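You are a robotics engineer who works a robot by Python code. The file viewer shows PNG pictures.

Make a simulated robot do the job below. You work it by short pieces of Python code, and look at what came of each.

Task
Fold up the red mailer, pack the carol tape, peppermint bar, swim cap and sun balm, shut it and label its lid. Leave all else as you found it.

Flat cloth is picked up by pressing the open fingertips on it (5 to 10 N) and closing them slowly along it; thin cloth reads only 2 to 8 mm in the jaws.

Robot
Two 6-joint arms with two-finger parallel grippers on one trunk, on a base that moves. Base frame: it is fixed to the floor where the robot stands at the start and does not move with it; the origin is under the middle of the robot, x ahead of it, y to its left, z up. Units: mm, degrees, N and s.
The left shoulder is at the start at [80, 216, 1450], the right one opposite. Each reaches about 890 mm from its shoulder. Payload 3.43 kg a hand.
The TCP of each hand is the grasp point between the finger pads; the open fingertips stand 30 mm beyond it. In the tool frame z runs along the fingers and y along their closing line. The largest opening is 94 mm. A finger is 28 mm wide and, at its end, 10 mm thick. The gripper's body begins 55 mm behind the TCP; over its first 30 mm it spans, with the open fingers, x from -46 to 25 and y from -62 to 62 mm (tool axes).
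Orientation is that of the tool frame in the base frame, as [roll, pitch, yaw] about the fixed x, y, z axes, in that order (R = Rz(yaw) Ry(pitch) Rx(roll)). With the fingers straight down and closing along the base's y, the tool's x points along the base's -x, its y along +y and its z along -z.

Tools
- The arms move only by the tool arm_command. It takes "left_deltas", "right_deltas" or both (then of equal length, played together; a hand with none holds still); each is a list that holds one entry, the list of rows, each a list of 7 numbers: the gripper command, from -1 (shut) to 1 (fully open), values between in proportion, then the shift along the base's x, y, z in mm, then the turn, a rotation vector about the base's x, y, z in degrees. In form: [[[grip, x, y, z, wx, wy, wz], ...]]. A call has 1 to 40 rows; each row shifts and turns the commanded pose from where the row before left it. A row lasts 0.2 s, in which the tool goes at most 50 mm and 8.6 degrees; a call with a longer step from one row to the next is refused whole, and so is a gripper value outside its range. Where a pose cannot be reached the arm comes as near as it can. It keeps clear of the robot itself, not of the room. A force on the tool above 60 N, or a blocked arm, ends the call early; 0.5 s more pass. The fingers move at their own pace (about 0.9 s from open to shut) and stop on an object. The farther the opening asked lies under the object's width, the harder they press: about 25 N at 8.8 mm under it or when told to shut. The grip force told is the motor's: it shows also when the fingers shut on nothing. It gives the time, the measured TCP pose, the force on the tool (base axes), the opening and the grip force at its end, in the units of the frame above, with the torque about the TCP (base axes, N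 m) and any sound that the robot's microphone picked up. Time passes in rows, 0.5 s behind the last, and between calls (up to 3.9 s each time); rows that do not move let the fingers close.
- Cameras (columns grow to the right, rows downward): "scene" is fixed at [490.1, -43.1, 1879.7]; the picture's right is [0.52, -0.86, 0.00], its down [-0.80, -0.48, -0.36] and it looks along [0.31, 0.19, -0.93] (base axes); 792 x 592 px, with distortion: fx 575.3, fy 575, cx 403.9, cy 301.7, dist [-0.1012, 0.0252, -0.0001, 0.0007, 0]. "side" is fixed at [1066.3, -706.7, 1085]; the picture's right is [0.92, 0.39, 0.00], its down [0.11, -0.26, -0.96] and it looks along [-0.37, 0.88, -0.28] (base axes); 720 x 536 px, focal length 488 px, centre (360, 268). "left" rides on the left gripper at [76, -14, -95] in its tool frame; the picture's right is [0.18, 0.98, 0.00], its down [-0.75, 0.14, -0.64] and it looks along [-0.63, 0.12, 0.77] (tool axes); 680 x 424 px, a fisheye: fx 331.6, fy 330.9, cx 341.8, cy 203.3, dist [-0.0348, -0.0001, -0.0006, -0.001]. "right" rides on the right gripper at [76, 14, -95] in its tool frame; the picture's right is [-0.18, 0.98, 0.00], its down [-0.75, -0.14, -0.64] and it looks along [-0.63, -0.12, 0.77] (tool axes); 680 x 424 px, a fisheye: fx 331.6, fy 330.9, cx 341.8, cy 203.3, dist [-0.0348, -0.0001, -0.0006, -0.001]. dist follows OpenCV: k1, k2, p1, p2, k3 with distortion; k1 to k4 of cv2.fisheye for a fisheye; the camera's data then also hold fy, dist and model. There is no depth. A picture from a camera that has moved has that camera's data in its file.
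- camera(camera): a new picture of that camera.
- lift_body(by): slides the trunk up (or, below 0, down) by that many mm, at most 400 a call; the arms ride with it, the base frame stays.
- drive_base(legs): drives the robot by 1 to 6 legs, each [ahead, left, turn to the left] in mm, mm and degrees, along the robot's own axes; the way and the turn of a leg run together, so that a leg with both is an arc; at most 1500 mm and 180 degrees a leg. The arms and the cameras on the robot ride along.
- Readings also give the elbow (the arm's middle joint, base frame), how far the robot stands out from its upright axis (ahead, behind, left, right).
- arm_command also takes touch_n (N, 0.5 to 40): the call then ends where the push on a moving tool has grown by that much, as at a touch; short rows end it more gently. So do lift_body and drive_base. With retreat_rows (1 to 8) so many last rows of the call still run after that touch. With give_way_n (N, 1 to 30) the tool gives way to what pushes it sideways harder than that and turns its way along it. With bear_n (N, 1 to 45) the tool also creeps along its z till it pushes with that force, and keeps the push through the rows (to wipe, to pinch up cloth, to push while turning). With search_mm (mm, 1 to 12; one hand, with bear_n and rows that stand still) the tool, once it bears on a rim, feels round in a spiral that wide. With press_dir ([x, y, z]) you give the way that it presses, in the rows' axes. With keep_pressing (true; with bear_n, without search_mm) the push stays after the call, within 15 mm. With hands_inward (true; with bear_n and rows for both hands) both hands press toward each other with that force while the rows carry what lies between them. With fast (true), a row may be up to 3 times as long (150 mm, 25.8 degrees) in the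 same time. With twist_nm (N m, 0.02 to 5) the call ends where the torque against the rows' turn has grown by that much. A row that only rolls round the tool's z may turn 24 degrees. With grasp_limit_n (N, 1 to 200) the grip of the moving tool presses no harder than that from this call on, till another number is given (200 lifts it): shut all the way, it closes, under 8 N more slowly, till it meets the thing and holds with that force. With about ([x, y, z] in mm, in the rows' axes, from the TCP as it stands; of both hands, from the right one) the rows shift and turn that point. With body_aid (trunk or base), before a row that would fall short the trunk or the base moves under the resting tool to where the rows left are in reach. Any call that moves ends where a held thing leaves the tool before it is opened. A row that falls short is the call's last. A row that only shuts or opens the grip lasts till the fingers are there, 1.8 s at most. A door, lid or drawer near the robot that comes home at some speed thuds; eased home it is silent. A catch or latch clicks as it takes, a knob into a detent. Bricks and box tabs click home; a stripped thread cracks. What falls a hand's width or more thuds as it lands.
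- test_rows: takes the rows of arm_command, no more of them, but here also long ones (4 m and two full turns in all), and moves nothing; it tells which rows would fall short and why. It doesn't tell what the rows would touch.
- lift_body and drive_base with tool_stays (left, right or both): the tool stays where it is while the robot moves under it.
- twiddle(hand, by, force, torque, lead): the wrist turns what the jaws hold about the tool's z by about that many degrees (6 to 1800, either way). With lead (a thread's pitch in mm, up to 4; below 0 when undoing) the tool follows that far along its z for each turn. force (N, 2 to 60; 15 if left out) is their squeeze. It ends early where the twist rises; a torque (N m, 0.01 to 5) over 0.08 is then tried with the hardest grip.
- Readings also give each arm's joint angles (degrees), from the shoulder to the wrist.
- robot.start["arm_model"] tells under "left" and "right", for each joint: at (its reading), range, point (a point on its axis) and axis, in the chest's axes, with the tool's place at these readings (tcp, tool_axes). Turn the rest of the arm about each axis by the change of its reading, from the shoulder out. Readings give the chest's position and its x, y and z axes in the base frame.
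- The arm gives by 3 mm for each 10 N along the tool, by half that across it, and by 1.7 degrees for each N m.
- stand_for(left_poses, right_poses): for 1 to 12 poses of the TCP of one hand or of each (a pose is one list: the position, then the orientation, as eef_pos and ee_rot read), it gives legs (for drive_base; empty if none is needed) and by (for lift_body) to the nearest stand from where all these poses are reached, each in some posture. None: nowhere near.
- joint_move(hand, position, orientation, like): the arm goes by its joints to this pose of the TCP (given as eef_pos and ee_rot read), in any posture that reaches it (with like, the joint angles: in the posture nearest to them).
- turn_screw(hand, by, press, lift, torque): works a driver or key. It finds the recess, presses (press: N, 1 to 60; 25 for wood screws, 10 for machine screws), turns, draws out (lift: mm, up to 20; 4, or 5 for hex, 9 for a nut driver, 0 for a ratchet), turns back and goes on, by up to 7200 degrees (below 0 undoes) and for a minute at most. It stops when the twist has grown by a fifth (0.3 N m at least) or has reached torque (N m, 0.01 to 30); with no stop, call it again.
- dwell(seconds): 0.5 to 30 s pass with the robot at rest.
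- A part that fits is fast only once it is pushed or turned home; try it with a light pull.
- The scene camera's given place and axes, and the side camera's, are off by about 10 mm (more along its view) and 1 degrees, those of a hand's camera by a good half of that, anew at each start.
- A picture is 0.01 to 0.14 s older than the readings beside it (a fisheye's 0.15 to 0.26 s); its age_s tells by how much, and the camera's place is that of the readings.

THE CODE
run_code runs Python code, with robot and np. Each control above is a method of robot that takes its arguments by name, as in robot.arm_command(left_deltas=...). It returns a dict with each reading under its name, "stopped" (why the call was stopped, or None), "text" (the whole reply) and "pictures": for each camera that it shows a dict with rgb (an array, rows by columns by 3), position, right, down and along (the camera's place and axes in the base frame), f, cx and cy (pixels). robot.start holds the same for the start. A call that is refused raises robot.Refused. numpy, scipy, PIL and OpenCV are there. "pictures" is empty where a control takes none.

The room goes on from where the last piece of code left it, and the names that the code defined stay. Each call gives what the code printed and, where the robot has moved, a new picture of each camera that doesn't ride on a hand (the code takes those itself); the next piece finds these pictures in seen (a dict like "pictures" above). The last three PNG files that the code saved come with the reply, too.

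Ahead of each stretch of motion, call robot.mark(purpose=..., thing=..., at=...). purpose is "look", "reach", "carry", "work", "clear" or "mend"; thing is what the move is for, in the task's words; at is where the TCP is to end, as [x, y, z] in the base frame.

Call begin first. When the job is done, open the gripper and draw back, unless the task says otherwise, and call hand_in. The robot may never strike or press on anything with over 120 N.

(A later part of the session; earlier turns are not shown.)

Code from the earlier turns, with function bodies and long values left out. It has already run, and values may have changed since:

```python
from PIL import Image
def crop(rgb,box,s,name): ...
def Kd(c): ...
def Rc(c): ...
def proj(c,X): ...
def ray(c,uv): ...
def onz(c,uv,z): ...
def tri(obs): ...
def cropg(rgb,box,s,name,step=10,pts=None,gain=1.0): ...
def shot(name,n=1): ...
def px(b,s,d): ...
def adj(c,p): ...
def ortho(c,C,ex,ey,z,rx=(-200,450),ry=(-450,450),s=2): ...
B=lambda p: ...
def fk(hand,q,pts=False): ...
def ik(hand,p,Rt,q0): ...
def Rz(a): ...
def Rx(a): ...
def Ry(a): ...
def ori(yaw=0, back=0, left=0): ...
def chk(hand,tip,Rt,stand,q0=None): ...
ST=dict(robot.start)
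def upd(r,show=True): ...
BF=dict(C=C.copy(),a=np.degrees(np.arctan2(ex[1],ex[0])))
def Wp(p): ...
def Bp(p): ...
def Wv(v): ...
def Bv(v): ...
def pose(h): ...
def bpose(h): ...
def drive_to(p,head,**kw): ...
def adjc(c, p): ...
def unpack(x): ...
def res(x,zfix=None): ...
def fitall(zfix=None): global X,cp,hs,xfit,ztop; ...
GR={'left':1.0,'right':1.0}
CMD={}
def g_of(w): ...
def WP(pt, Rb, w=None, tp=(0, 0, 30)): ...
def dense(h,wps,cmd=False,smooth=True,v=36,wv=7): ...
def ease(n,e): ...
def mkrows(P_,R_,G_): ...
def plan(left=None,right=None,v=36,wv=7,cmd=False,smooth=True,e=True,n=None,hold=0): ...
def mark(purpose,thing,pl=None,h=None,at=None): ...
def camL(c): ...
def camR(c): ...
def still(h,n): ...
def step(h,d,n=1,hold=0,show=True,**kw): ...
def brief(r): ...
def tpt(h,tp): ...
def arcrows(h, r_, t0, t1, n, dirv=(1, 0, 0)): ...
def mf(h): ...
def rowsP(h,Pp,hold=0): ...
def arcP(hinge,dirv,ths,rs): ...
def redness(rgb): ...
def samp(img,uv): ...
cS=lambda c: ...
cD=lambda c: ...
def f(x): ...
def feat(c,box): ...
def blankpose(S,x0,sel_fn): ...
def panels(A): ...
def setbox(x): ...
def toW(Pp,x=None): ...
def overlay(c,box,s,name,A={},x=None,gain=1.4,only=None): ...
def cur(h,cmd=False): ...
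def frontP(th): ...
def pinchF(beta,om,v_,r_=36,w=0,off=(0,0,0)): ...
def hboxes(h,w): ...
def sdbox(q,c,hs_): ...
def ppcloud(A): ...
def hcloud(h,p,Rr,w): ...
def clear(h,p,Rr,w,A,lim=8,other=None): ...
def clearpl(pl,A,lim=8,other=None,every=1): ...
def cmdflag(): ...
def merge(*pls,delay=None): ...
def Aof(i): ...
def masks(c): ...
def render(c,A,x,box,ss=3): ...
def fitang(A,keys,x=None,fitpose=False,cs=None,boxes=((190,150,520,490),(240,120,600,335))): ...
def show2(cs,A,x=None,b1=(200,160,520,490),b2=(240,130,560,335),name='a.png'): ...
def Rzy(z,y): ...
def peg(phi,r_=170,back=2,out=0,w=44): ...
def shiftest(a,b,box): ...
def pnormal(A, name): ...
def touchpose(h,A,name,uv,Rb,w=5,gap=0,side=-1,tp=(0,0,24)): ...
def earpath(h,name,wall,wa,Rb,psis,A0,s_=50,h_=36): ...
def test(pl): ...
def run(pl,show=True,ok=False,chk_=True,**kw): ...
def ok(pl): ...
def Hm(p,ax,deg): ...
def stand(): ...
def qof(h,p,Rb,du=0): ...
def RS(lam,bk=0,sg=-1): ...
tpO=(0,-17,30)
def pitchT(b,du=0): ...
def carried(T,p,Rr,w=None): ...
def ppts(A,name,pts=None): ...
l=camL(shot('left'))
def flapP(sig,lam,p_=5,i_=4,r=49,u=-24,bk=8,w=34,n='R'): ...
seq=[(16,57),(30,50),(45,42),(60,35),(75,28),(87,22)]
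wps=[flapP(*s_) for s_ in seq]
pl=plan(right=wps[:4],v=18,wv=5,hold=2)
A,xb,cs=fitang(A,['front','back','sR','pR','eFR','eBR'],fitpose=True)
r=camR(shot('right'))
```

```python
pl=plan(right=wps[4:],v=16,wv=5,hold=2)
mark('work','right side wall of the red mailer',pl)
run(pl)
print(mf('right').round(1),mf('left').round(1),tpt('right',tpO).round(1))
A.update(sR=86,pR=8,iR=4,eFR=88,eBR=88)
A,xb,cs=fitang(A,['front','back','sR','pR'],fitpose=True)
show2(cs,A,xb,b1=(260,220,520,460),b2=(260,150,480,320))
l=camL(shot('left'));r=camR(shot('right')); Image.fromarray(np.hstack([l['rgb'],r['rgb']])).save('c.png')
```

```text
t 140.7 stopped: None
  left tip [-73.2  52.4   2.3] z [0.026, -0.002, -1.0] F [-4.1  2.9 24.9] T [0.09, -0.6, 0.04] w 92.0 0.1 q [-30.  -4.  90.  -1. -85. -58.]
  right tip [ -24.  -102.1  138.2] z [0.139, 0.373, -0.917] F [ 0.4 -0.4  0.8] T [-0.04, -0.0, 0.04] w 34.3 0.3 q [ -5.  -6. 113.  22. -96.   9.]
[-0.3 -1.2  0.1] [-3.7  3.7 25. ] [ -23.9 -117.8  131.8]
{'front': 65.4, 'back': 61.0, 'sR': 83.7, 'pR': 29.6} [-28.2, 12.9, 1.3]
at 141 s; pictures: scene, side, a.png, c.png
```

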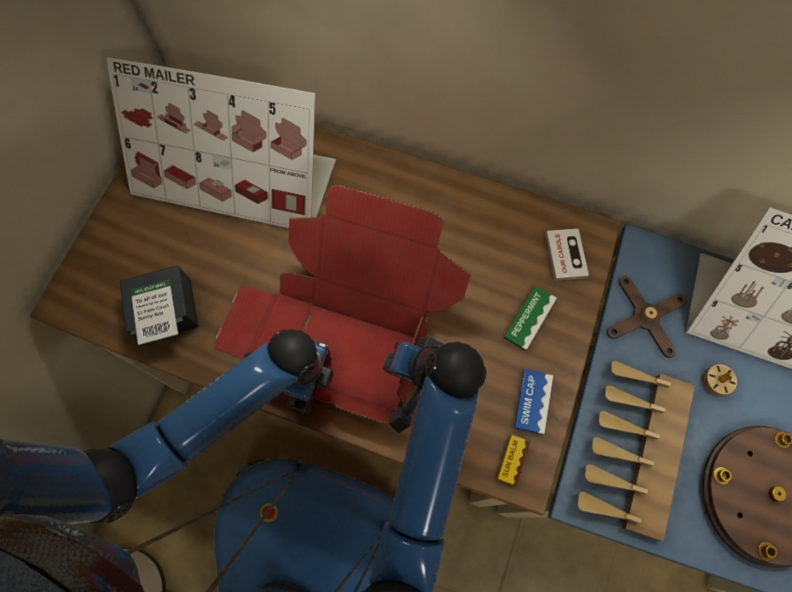

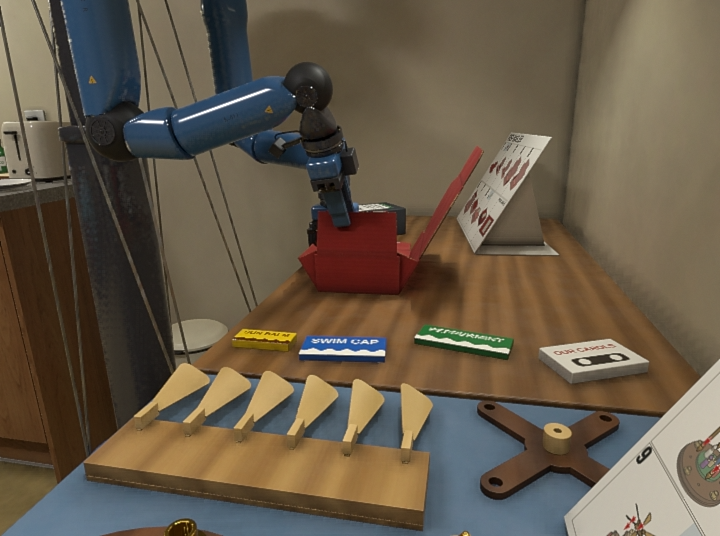

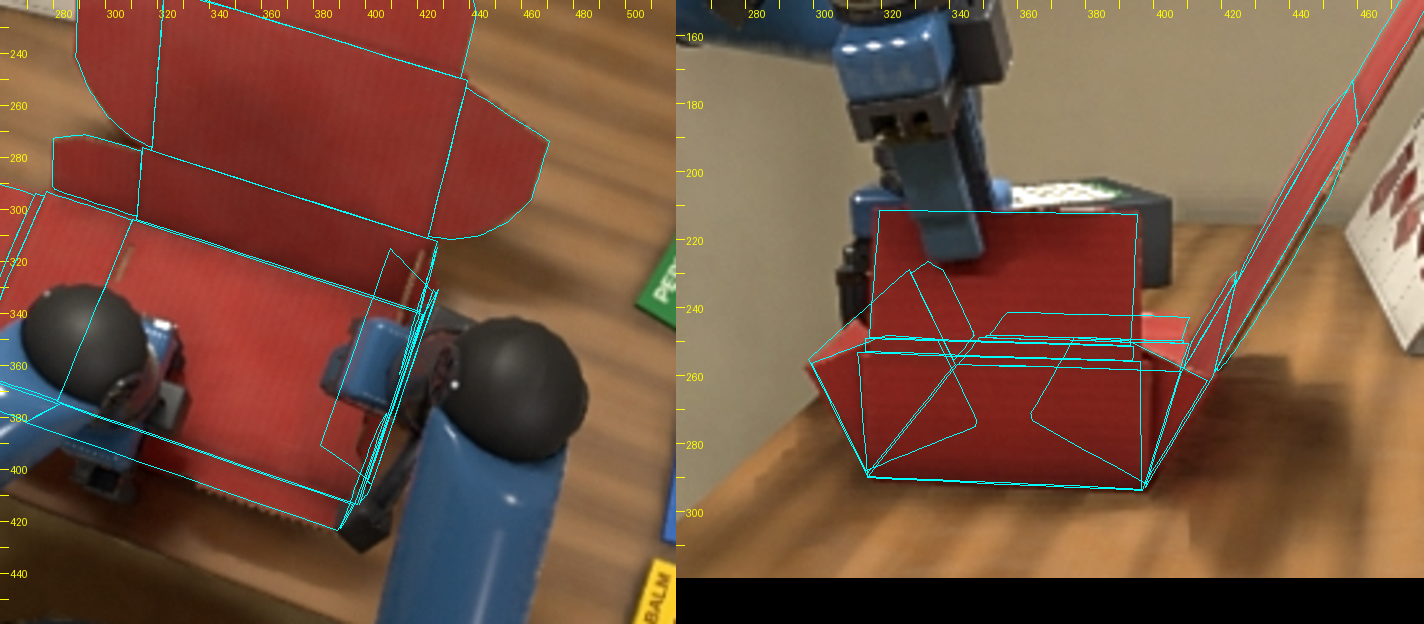

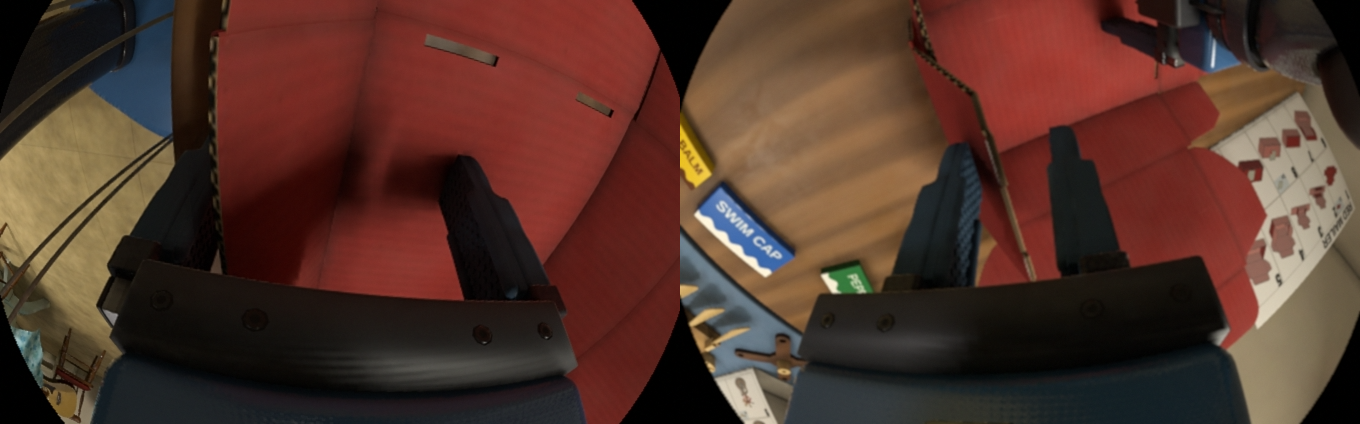

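```python
A.update(sR=86,pR=7,iR=4,front=59)
overlay(l,(150,0,680,300),3,'a.png',A,None,gain=1.6,only=['base','front','back','sL','eFL'])
overlay(r,(150,0,560,300),3.4,'b.png',A,None,gain=1.6,only=['base','front','sR','pR','iR','eFR'])
for uv in[(425,36),(496,57),(578,94),(613,108),(377,12),(350,150),(322,270)]:
    print(uv,Bp(onz(l,uv,BF['C'][2]+2.7)).round(1))
print(BF)
```

```text
Traceback (most recent call last):
  File "code73", line 5, in <module>
    print(uv,Bp(onz(l,uv,BF['C'][2]+2.7)).round(1))
             ~~^^^^^^^^^^^^^^^^^^^^^^^^^^
  File "code8", line 12, in Bp
    def Bp(p): return Rz(-BF['a'])@(np.array(p,float)-BF['C'])
                      ~~~~~~~~~~~~^^~~~~~~~~~~~~~~~~~~~~~~~~~~
ValueError: matmul: Input operand 1 has a mismatch in its core dimension 0, with gufunc signature (n?,k),(k,m?)->(n?,m?) (size 1 is different from 3)
at 141 s; pictures: a.png, b.png
```

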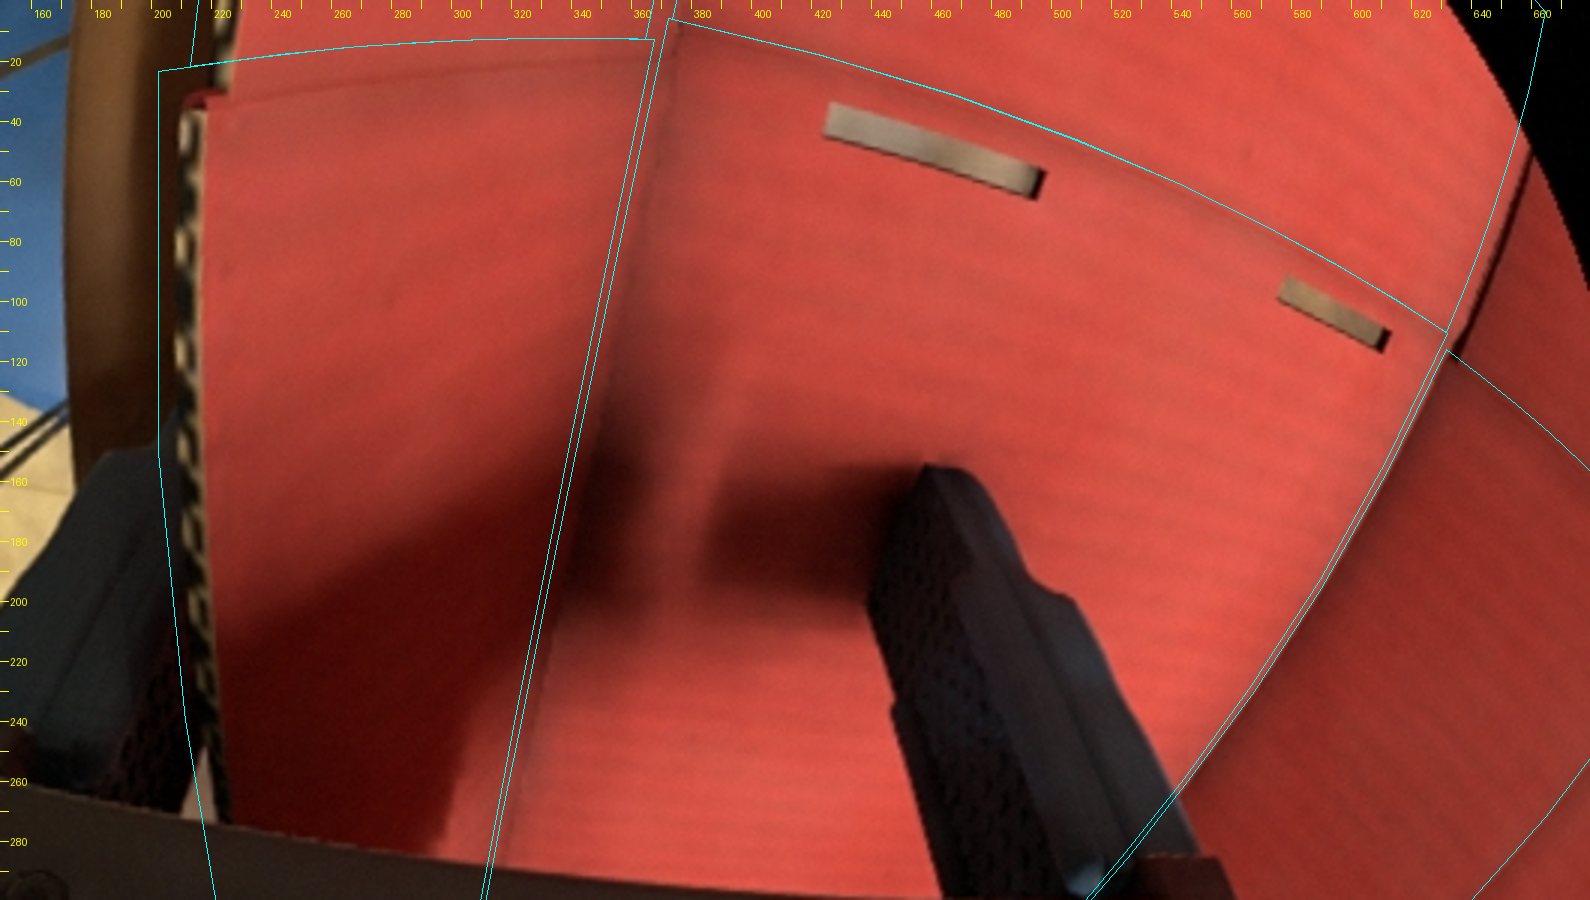

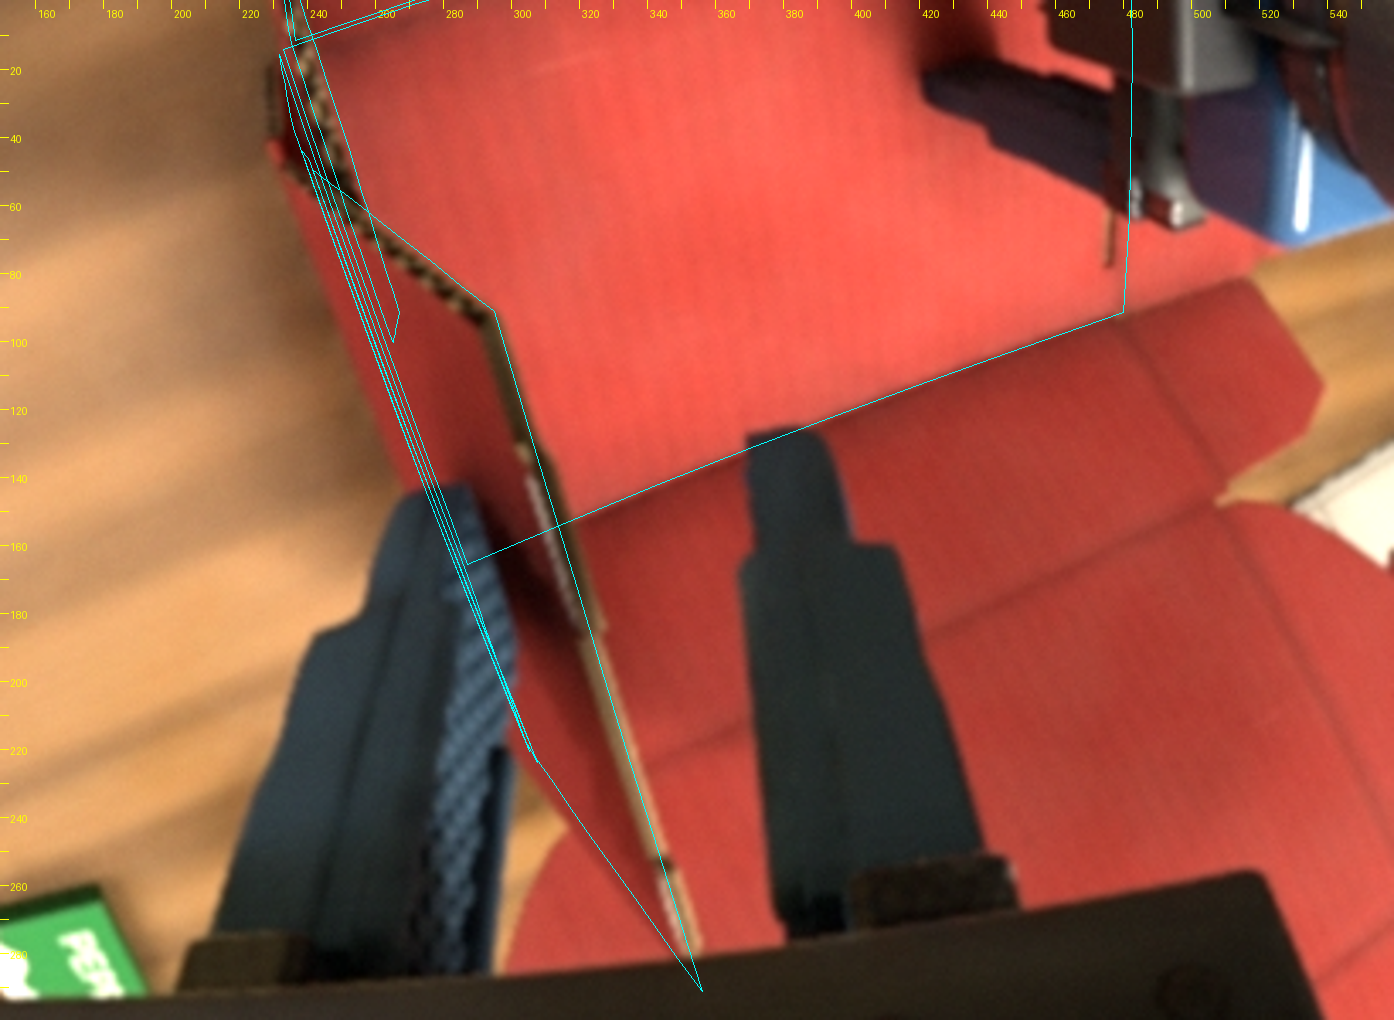

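```python
def onB(c,uv,z=2.7): return Bp(np.ravel(onz(c,uv,BF['C'][2]+z)))
w0,w1=92.,57.; n=7
d=Wv([(w0-w1)/2/n,0,0])
rows=[[g_of(w0+(w1-w0)*(i+1)/n),*map(float,d),0,0,0] for i in range(n)]+[[g_of(w1),0,0,0,0,0,0]]*2
mark('work','front wall of the red mailer',at=bpose('left')[0]+[(w0-w1)/2,0,0])
r_=robot.arm_command(left_deltas=[rows],bear_n=25,keep_pressing=True); GR['left']=g_of(w1); CMD.pop('left',None); upd(r_); print(r_['text'][:300])
print(mf('right').round(1),mf('left').round(1),tpt('right',tpO).round(1))
l=camL(shot('left'));r=camR(shot('right'))
A.update(front=87,sR=85,pR=9)
cs=[cS(shot('scene',2)),cD(shot('side',2))]
show2(cs,A,None,b1=(260,220,520,460),b2=(260,150,480,320))
overlay(l,(150,0,680,300),2,'b.png',A,None,gain=1.6,only=['base','front','back','sL','eFL'])
overlay(r,(150,0,560,300),2.5,'c.png',A,None,gain=1.6,only=['base','front','sR','pR','iR','eFR'])
```

```text
t 142.7 stopped: None
  left tip [-57.6  52.2   2.8] z [0.023, -0.003, -1.0] F [-5.8  2.  24.8] T [0.13, -0.68, 0.09] w 56.1 0.1 q [-28.  -2.  87.  -0. -85. -60.]
  right tip [ -23.7 -103.8  136.7] z [0.141, 0.373, -0.917] F [-0.4 -0.8  0.6] T [-0.07, 0.04, 0.01] w 34.3 0.3 q [ -5.  -6. 113.  22. -96.   9.]
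t: 142.7
left_eef_pos: [625.3, 218.9, 812.3]
left_ee_rot: [178.7, 0.2, 103.8]
left_ft_force: [-6.1, 0.6, 24.8]
left_mean force: [-6.63, 1.06, 26.05]
left_still pressing with: 25
left_wrist_torque: [0.28, -0.63, 0.09]
left_grip_width: 56.1
left_grip_force: 0.1
left_joint angles: [-28.4, -1.5, 0.0, 87
[ 0.3 -0.5  0.4] [-6.2  2.6 26. ] [ -23.6 -119.5  130.3]
at 143 s; pictures: scene, side, a.png, b.png, c.png
```

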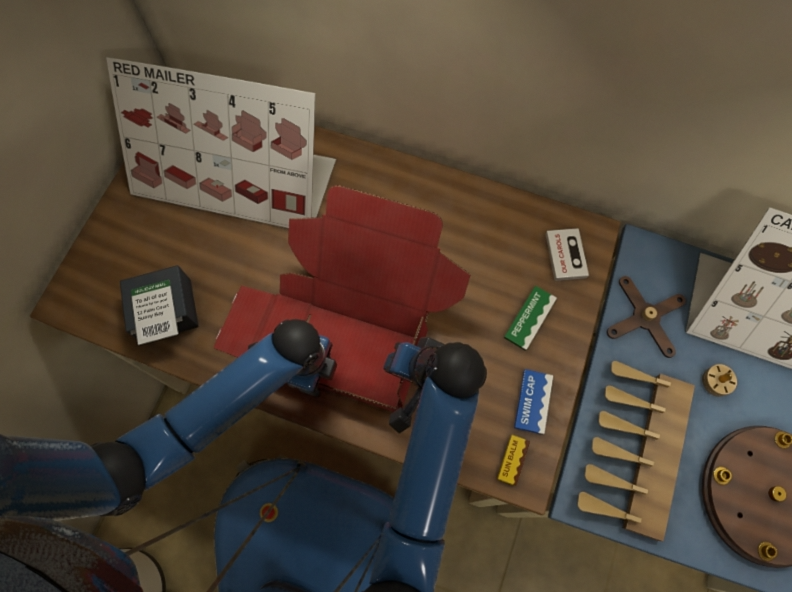

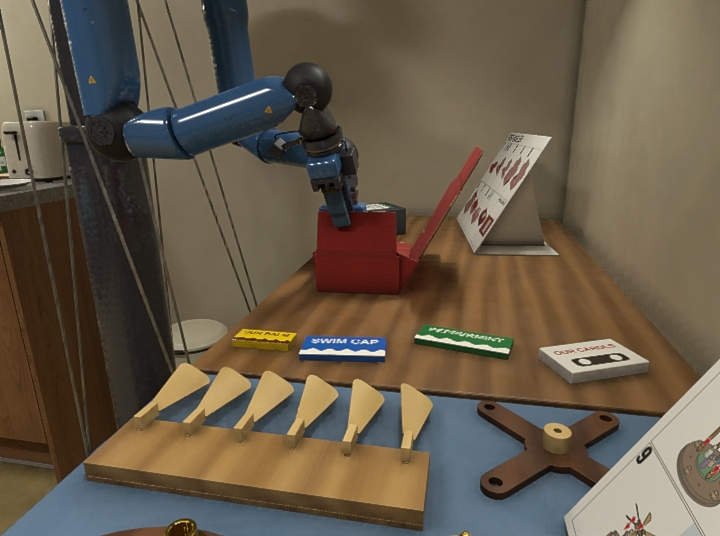

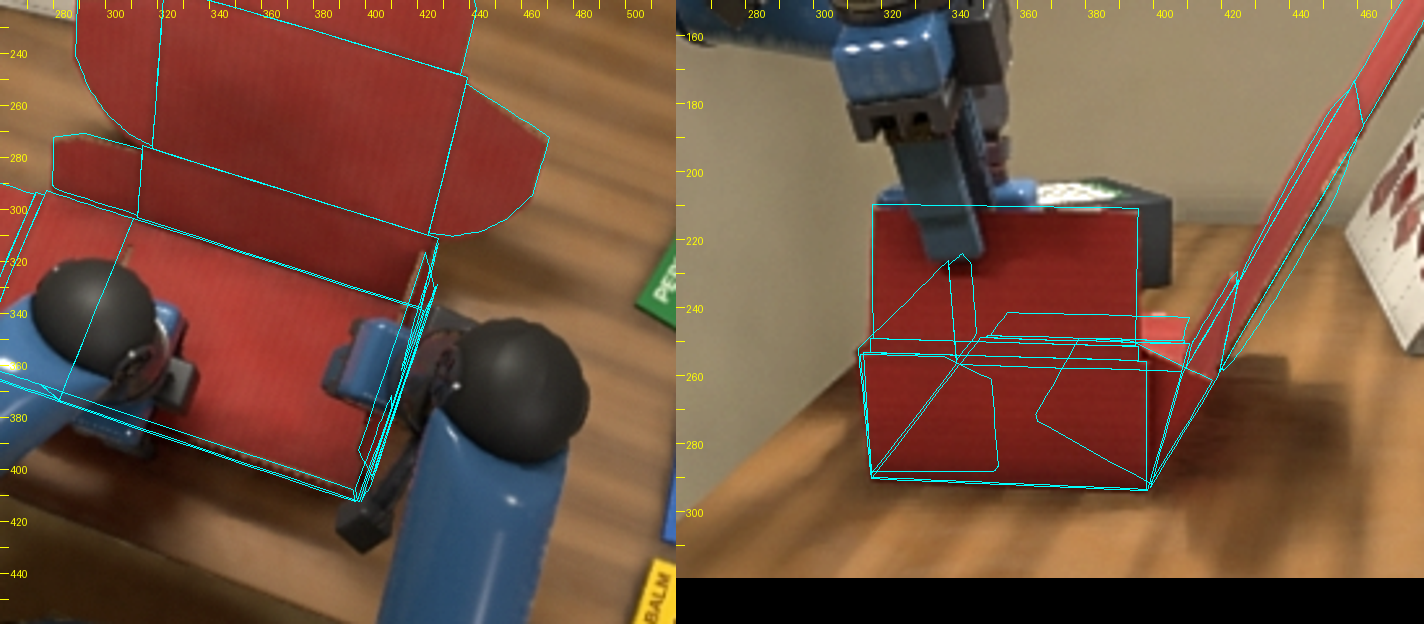

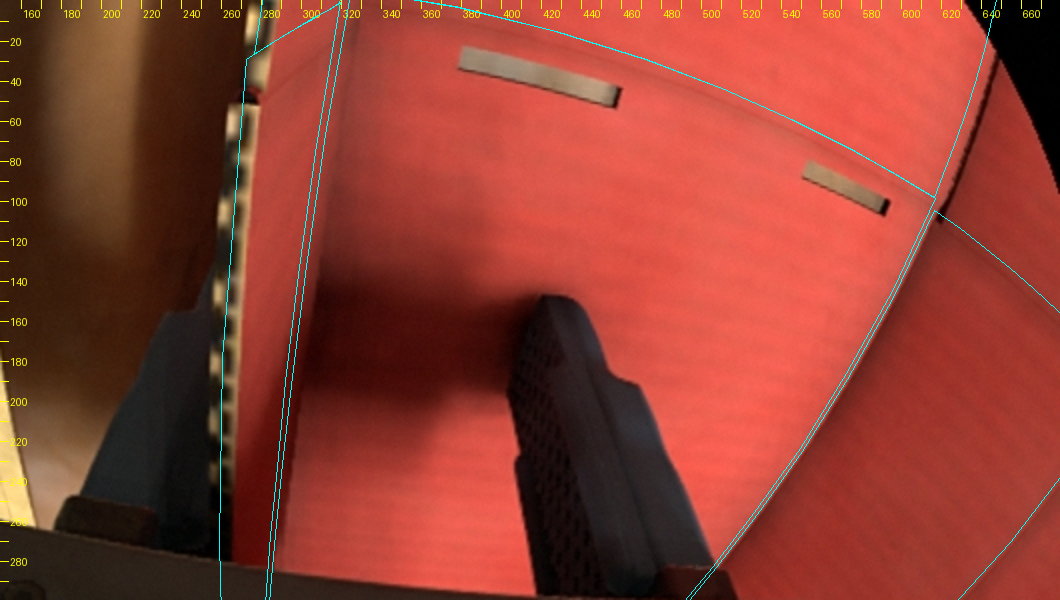

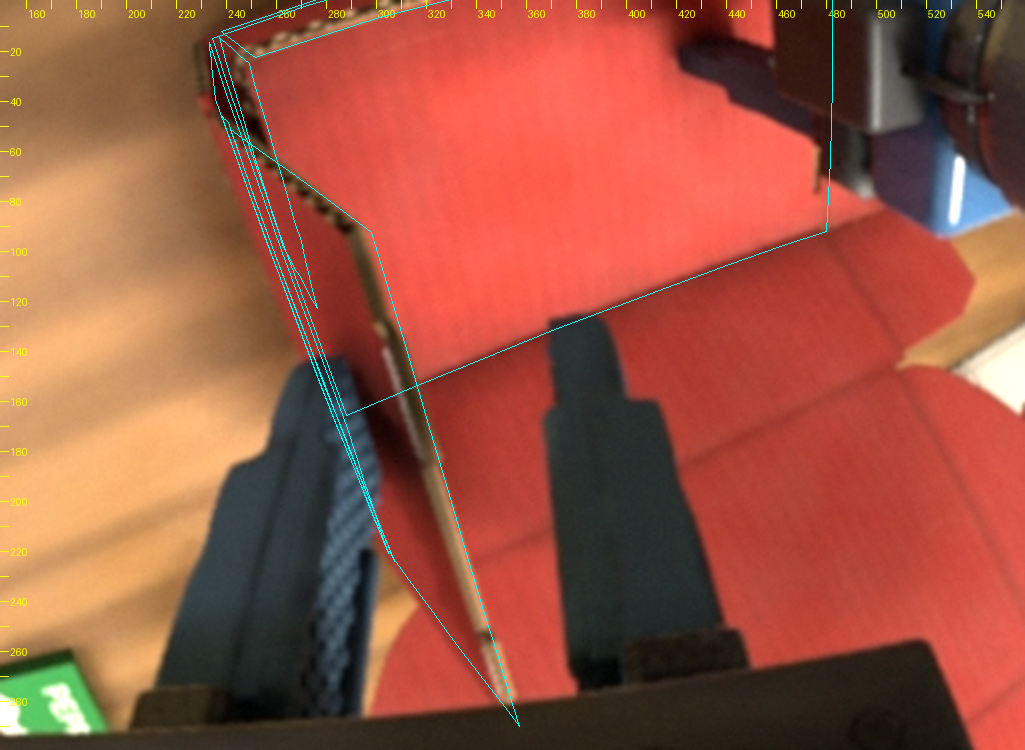

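```python
def tipP(A_,r,lam,w,fin='out',u=-24,bk=8,n='R',gap=0):
    # pose with the chosen fingertip resting on the outside of the inner wall, its pad edge at r from the inner wall's hinge
    sg=-1 if n=='R' else 1; Rb=RS(lam,bk,sg); k=sg if fin=='out' else -sg
    c=ppts(A_,'i'+n,[(u,sg*(199.5+r))])[0]; nn=-pnormal(A_,'i'+n); tp=np.array((0,k*w/2,30.))
    cor=np.array([(x,y,0) for x in(-14,14) for y in(0,k*10)])@Rb.T
    return WP(c+nn*(1.3+gap-(cor@nn).min()),Rb,w,tp)
def Ag(sig,g,n='R',i_=None,A0=None):
    i_=(7 if g<100 else g-93) if i_ is None else i_
    return {**(A0 or A),'s'+n:sig,'p'+n:g-i_,'i'+n:i_}
seq=[(90,22,48,22,36),(91,40,46,22,40),(91,60,43,22,42),(90,80,41,22,42)]
wps=[tipP(Ag(s_,g),r_,lam,w) for s_,g,r_,lam,w in seq]
for s_,w_ in zip(seq,wps): print(s_,(w_[0]+w_[1]@np.array((0,-w_[2]/2,30))).round(1),qof('right',w_[0],w_[1]),clear('right',*w_,Ag(*s_[:2]),14,('left',*bpose('left'),56)))
pl=plan(right=wps,v=10,wv=5,hold=2); print(len(pl['rows']['right']),ok(pl))
```

```text
(90, 22, 48, 22, 36) [ -24.  -102.2  129.4] (array([ -8.,  -6., 112.,  21., -95.,  12.]), 0) [(0, 'tip-', 'iR')]
(91, 40, 46, 22, 40) [-24.  -86.1 120. ] (array([-11.,  -5., 111.,  20., -93.,  15.]), 0) [(1, 'tip-', 'iR')]
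(91, 60, 43, 22, 42) [-24.  -75.7 105.4] (array([-13.,  -5., 108.,  20., -90.,  16.]), 0) [(1, 'tip-', 'iR')]
(90, 80, 41, 22, 42) [-24.  -72.1  92. ] (array([-14.,  -5., 106.,  19., -87.,  15.]), 0) [(0, 'tip-', 'iR')]
11 True
at 143 s; pictures: scene, side
```

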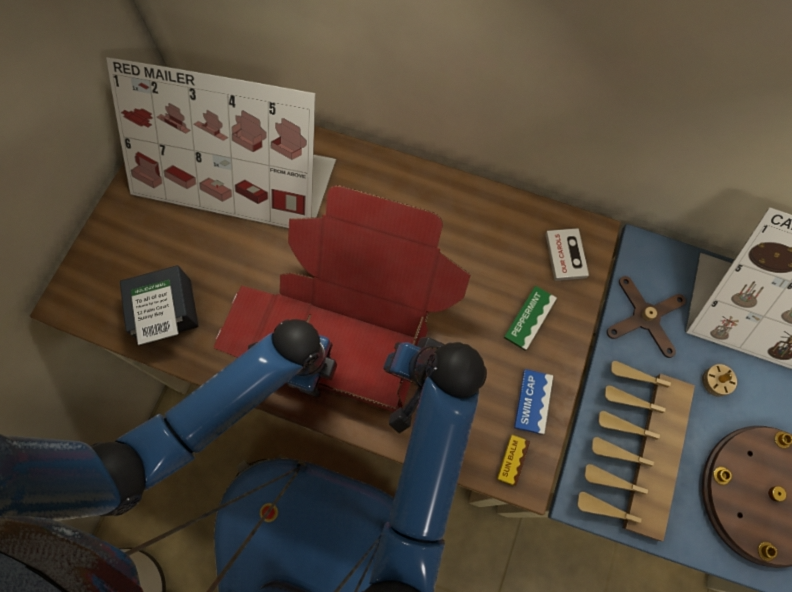

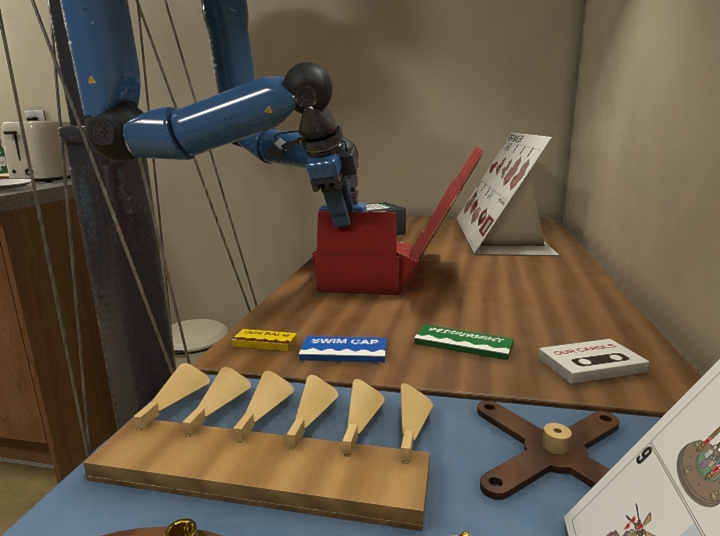

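```python
def gset(pl,h,sched):
    # grip schedule [(first row, opening)], whole steps instead of a ramp
    P_,R_,G_=pl['sm'][h]; G_=G_.copy()
    for i0,w_ in sched:
        g=-1. if w_<=0 else g_of(w_)
        for rw in pl['rows'][h][i0:]: rw[0]=g
        G_[min(i0+1,len(G_)-1):]=g
    pl['rows'][h]=[list(x) for x in pl['rows'][h]]; pl['sm'][h]=(P_,R_,G_); return pl
seq=[(90,22,48,22,42),(91,40,46,22,42),(91,60,43,22,42)]
wps=[tipP(Ag(s_,g),r_,lam,w) for s_,g,r_,lam,w in seq]
pl=gset(plan(right=wps,v=10,wv=5,hold=2),'right',[(0,42)])
mark('work','right inner wall of the red mailer',pl)
run(pl)
print(mf('right').round(1),mf('left').round(1),tpt('right',(0,-21,30)).round(1))
A=Ag(91,60)
def look(A,b1=(300,240,500,440),b2=(280,170,470,310),hb=(120,0,600,300),only=None,hands=('right',),fit=None,fp=False):
    global cs,l,r,xb
    cs=[cS(shot('scene',2)),cD(shot('side',2))]; x=None
    if fit is not None: A,xb,cs=fitang(A,fit,fitpose=fp,cs=cs); x=xb
    a=np.array(overlay(cs[0],b1,800/(b1[3]-b1[1]),'a.png',A,x,only=only)); b=np.array(overlay(cs[1],b2,1000/(b2[2]-b2[0]),'a.png',A,x,only=only))
    H=max(len(a),len(b)); pad=lambda m:np.vstack([m,np.zeros((H-len(m),m.shape[1],3),np.uint8)])
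    Image.fromarray(np.hstack([pad(a),pad(b)])).save('a.png')
    a=np.array(cropg(cs[0]['rgb'],b1,800/(b1[3]-b1[1]),'b.png',gain=1.6)); b=np.array(cropg(cs[1]['rgb'],b2,1000/(b2[2]-b2[0]),'b.png',gain=1.6))
    Image.fromarray(np.hstack([pad(a),pad(b)])).save('b.png')
    l=camL(shot('left')); r=camR(shot('right')); ims=[]
    for h in hands:
        c=l if h=='left' else r
        ims+=[np.array(cropg(c['rgb'],hb,900/(hb[2]-hb[0]),'c.png',step=20,gain=1.5))]
        if len(hands)==1: ims+=[np.array(overlay(c,hb,900/(hb[2]-hb[0]),'c.png',A,x,gain=1.5,only=only))]
    Image.fromarray(np.hstack(ims)).save('c.png'); return A
A=look(A,only=['base','front','back','sR','pR','iR','eFR','eBR'])
```

```text
t 144.8 stopped: None
  left tip [-57.4  52.1   2.8] z [0.021, -0.005, -1.0] F [-6.   0.8 24.4] T [0.14, -0.64, 0.08] w 56.0 0.1 q [-28.  -2.  87.  -0. -85. -60.]
  right tip [-23.2 -54.6 115.3] z [0.139, 0.369, -0.919] F [-0.1  0.6  3.9] T [-0.06, -0.01, 0.01] w 42.2 0.0 q [-14.  -5. 108.  19. -90.  16.]
[ 0.  -0.   4.2] [-6.2  1.4 24.7] [-23.2 -74.1 107.5]
at 145 s; pictures: scene, side, a.png, b.png, c.png
```

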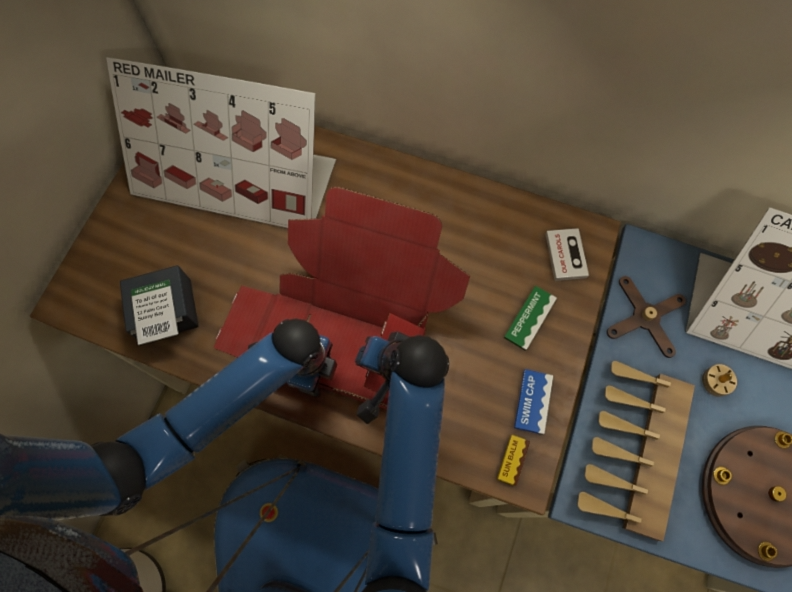

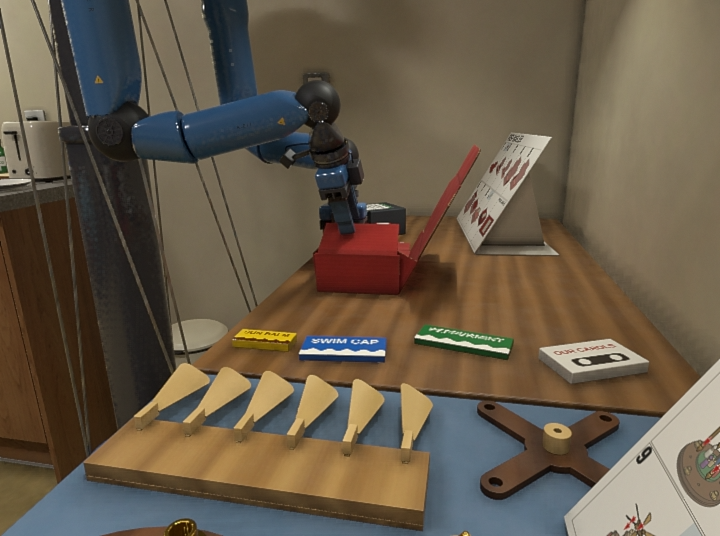

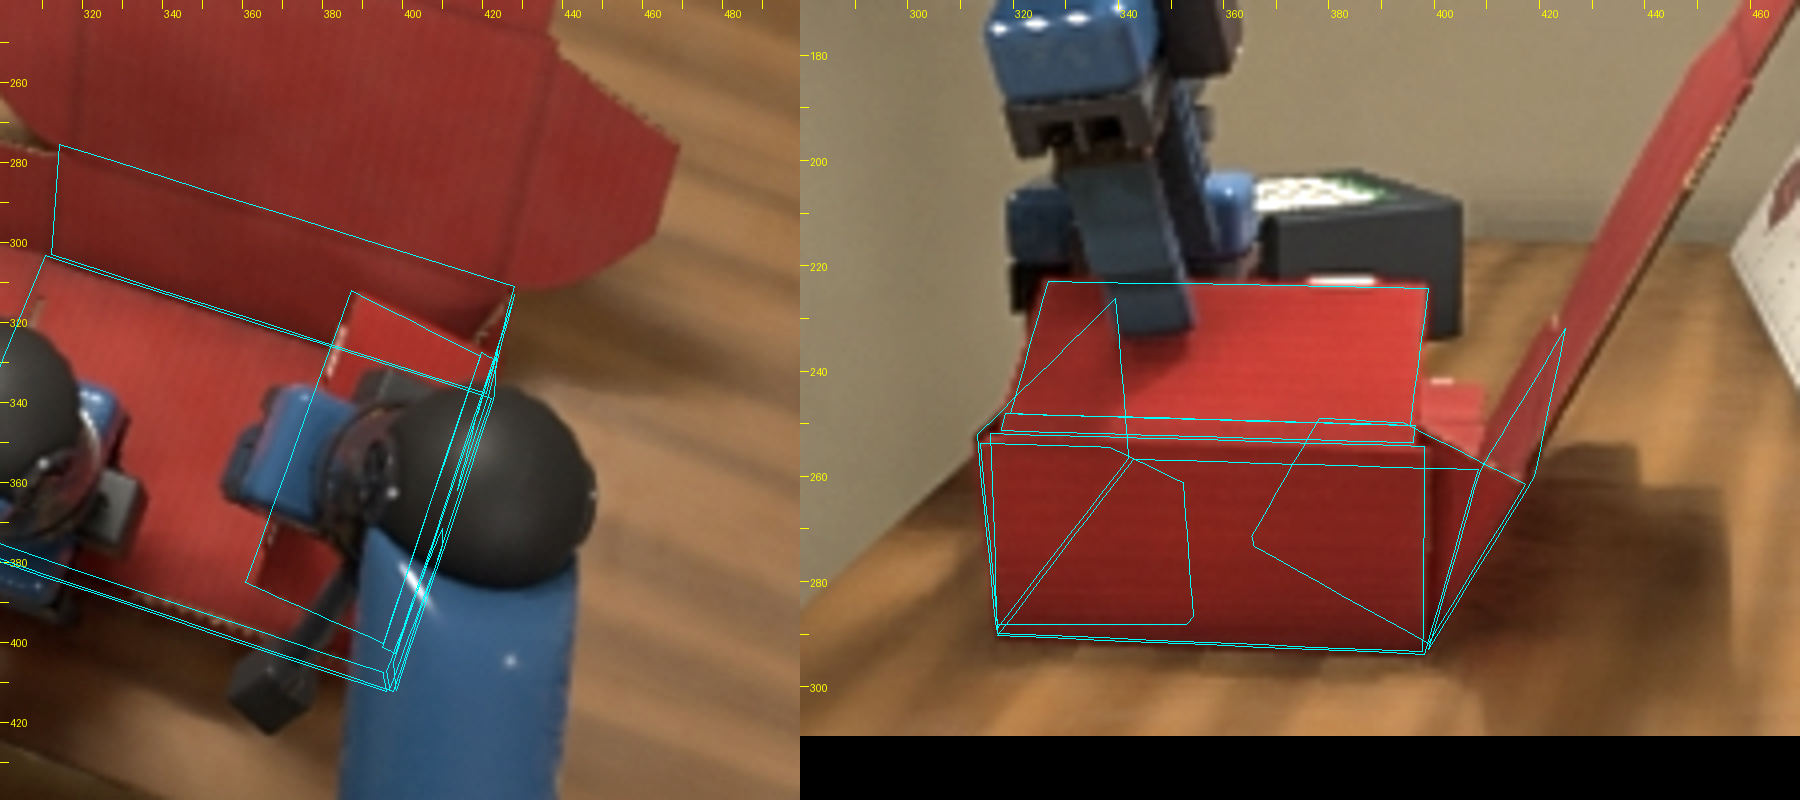

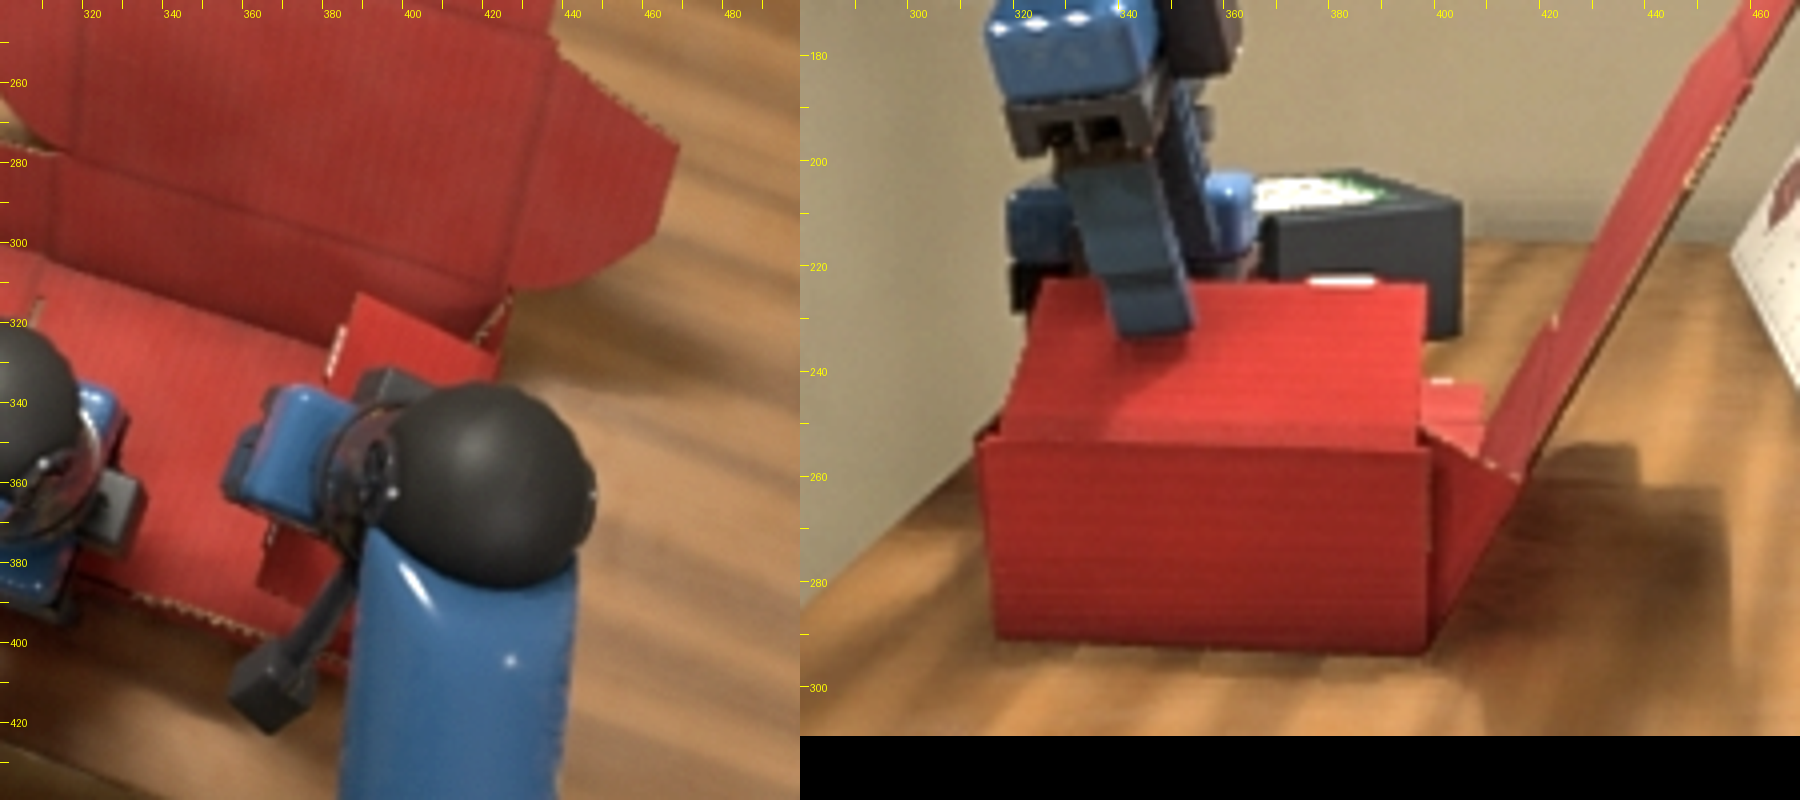

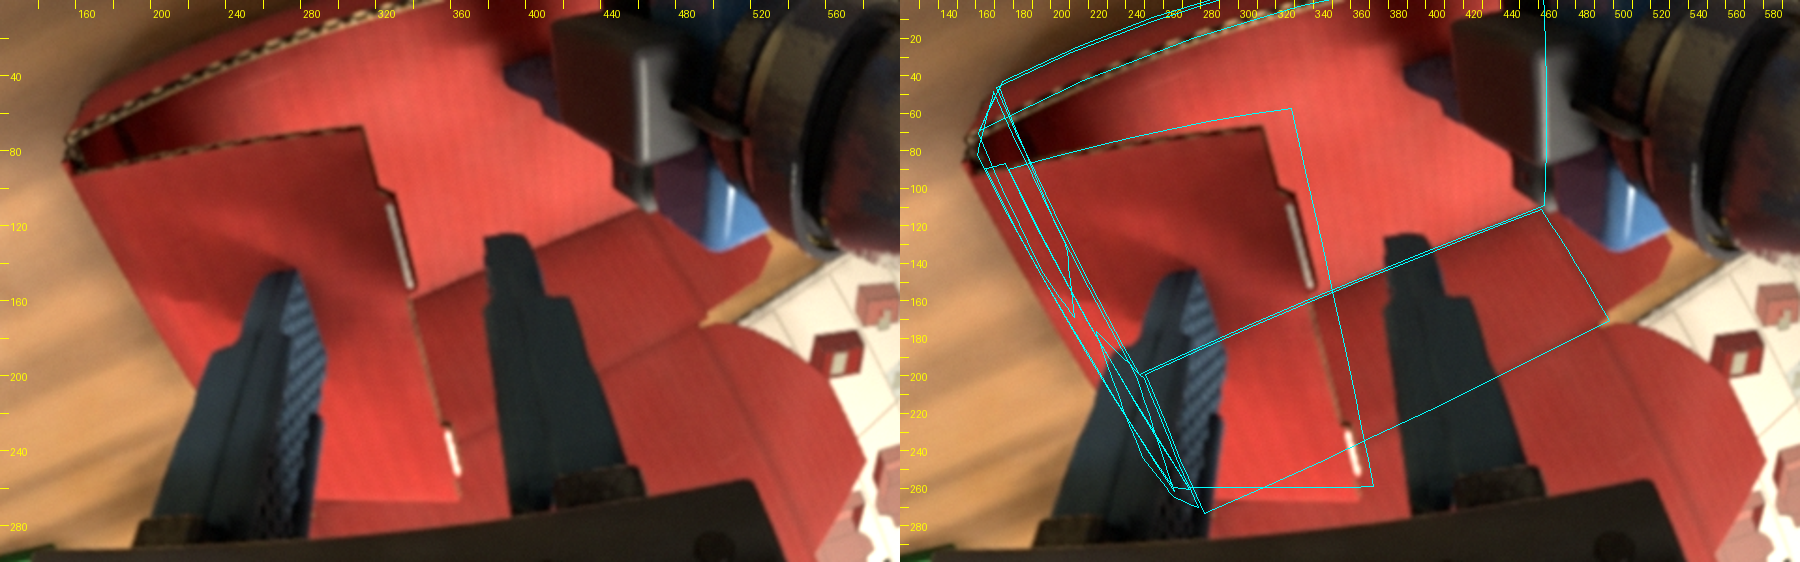

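```python
seq=[(90,72,41,22,42),(90,86,39,22,42)]
wps=[tipP(Ag(s_,g),r_,lam,w) for s_,g,r_,lam,w in seq]
pl=plan(right=wps,v=6,wv=5,hold=2)
mark('work','right inner wall of the red mailer',pl)
run(pl)
print(mf('right').round(1),mf('left').round(1),tpt('right',(0,-21,30)).round(1))
A=Ag(90,85); A['eBR']=108
A=look(A,only=['base','front','back','sR','pR','iR','eFR','eBR'],fit=['back'])
```

```text
t 146.3 stopped: None
  left tip [-57.5  52.2   2.8] z [0.023, -0.005, -1.0] F [-4.2  0.9 23.9] T [0.08, -0.62, 0.12] w 55.9 0.1 q [-28.  -1.  87.  -0. -84. -60.]
  right tip [-22.7 -53.7 103.3] z [0.143, 0.367, -0.919] F [-0.2  1.3 18.1] T [-0.18, 0.19, -0.03] w 40.8 0.1 q [-14.  -6. 106.  19. -88.  16.]
[-0.6  1.2 18.2] [-4.9  1.  23.9] [-22.7 -73.2  95.5]
{'back': 64.1} [-26.2, 12.4, 1.7]
at 146 s; pictures: scene, side, a.png, b.png, c.png
```

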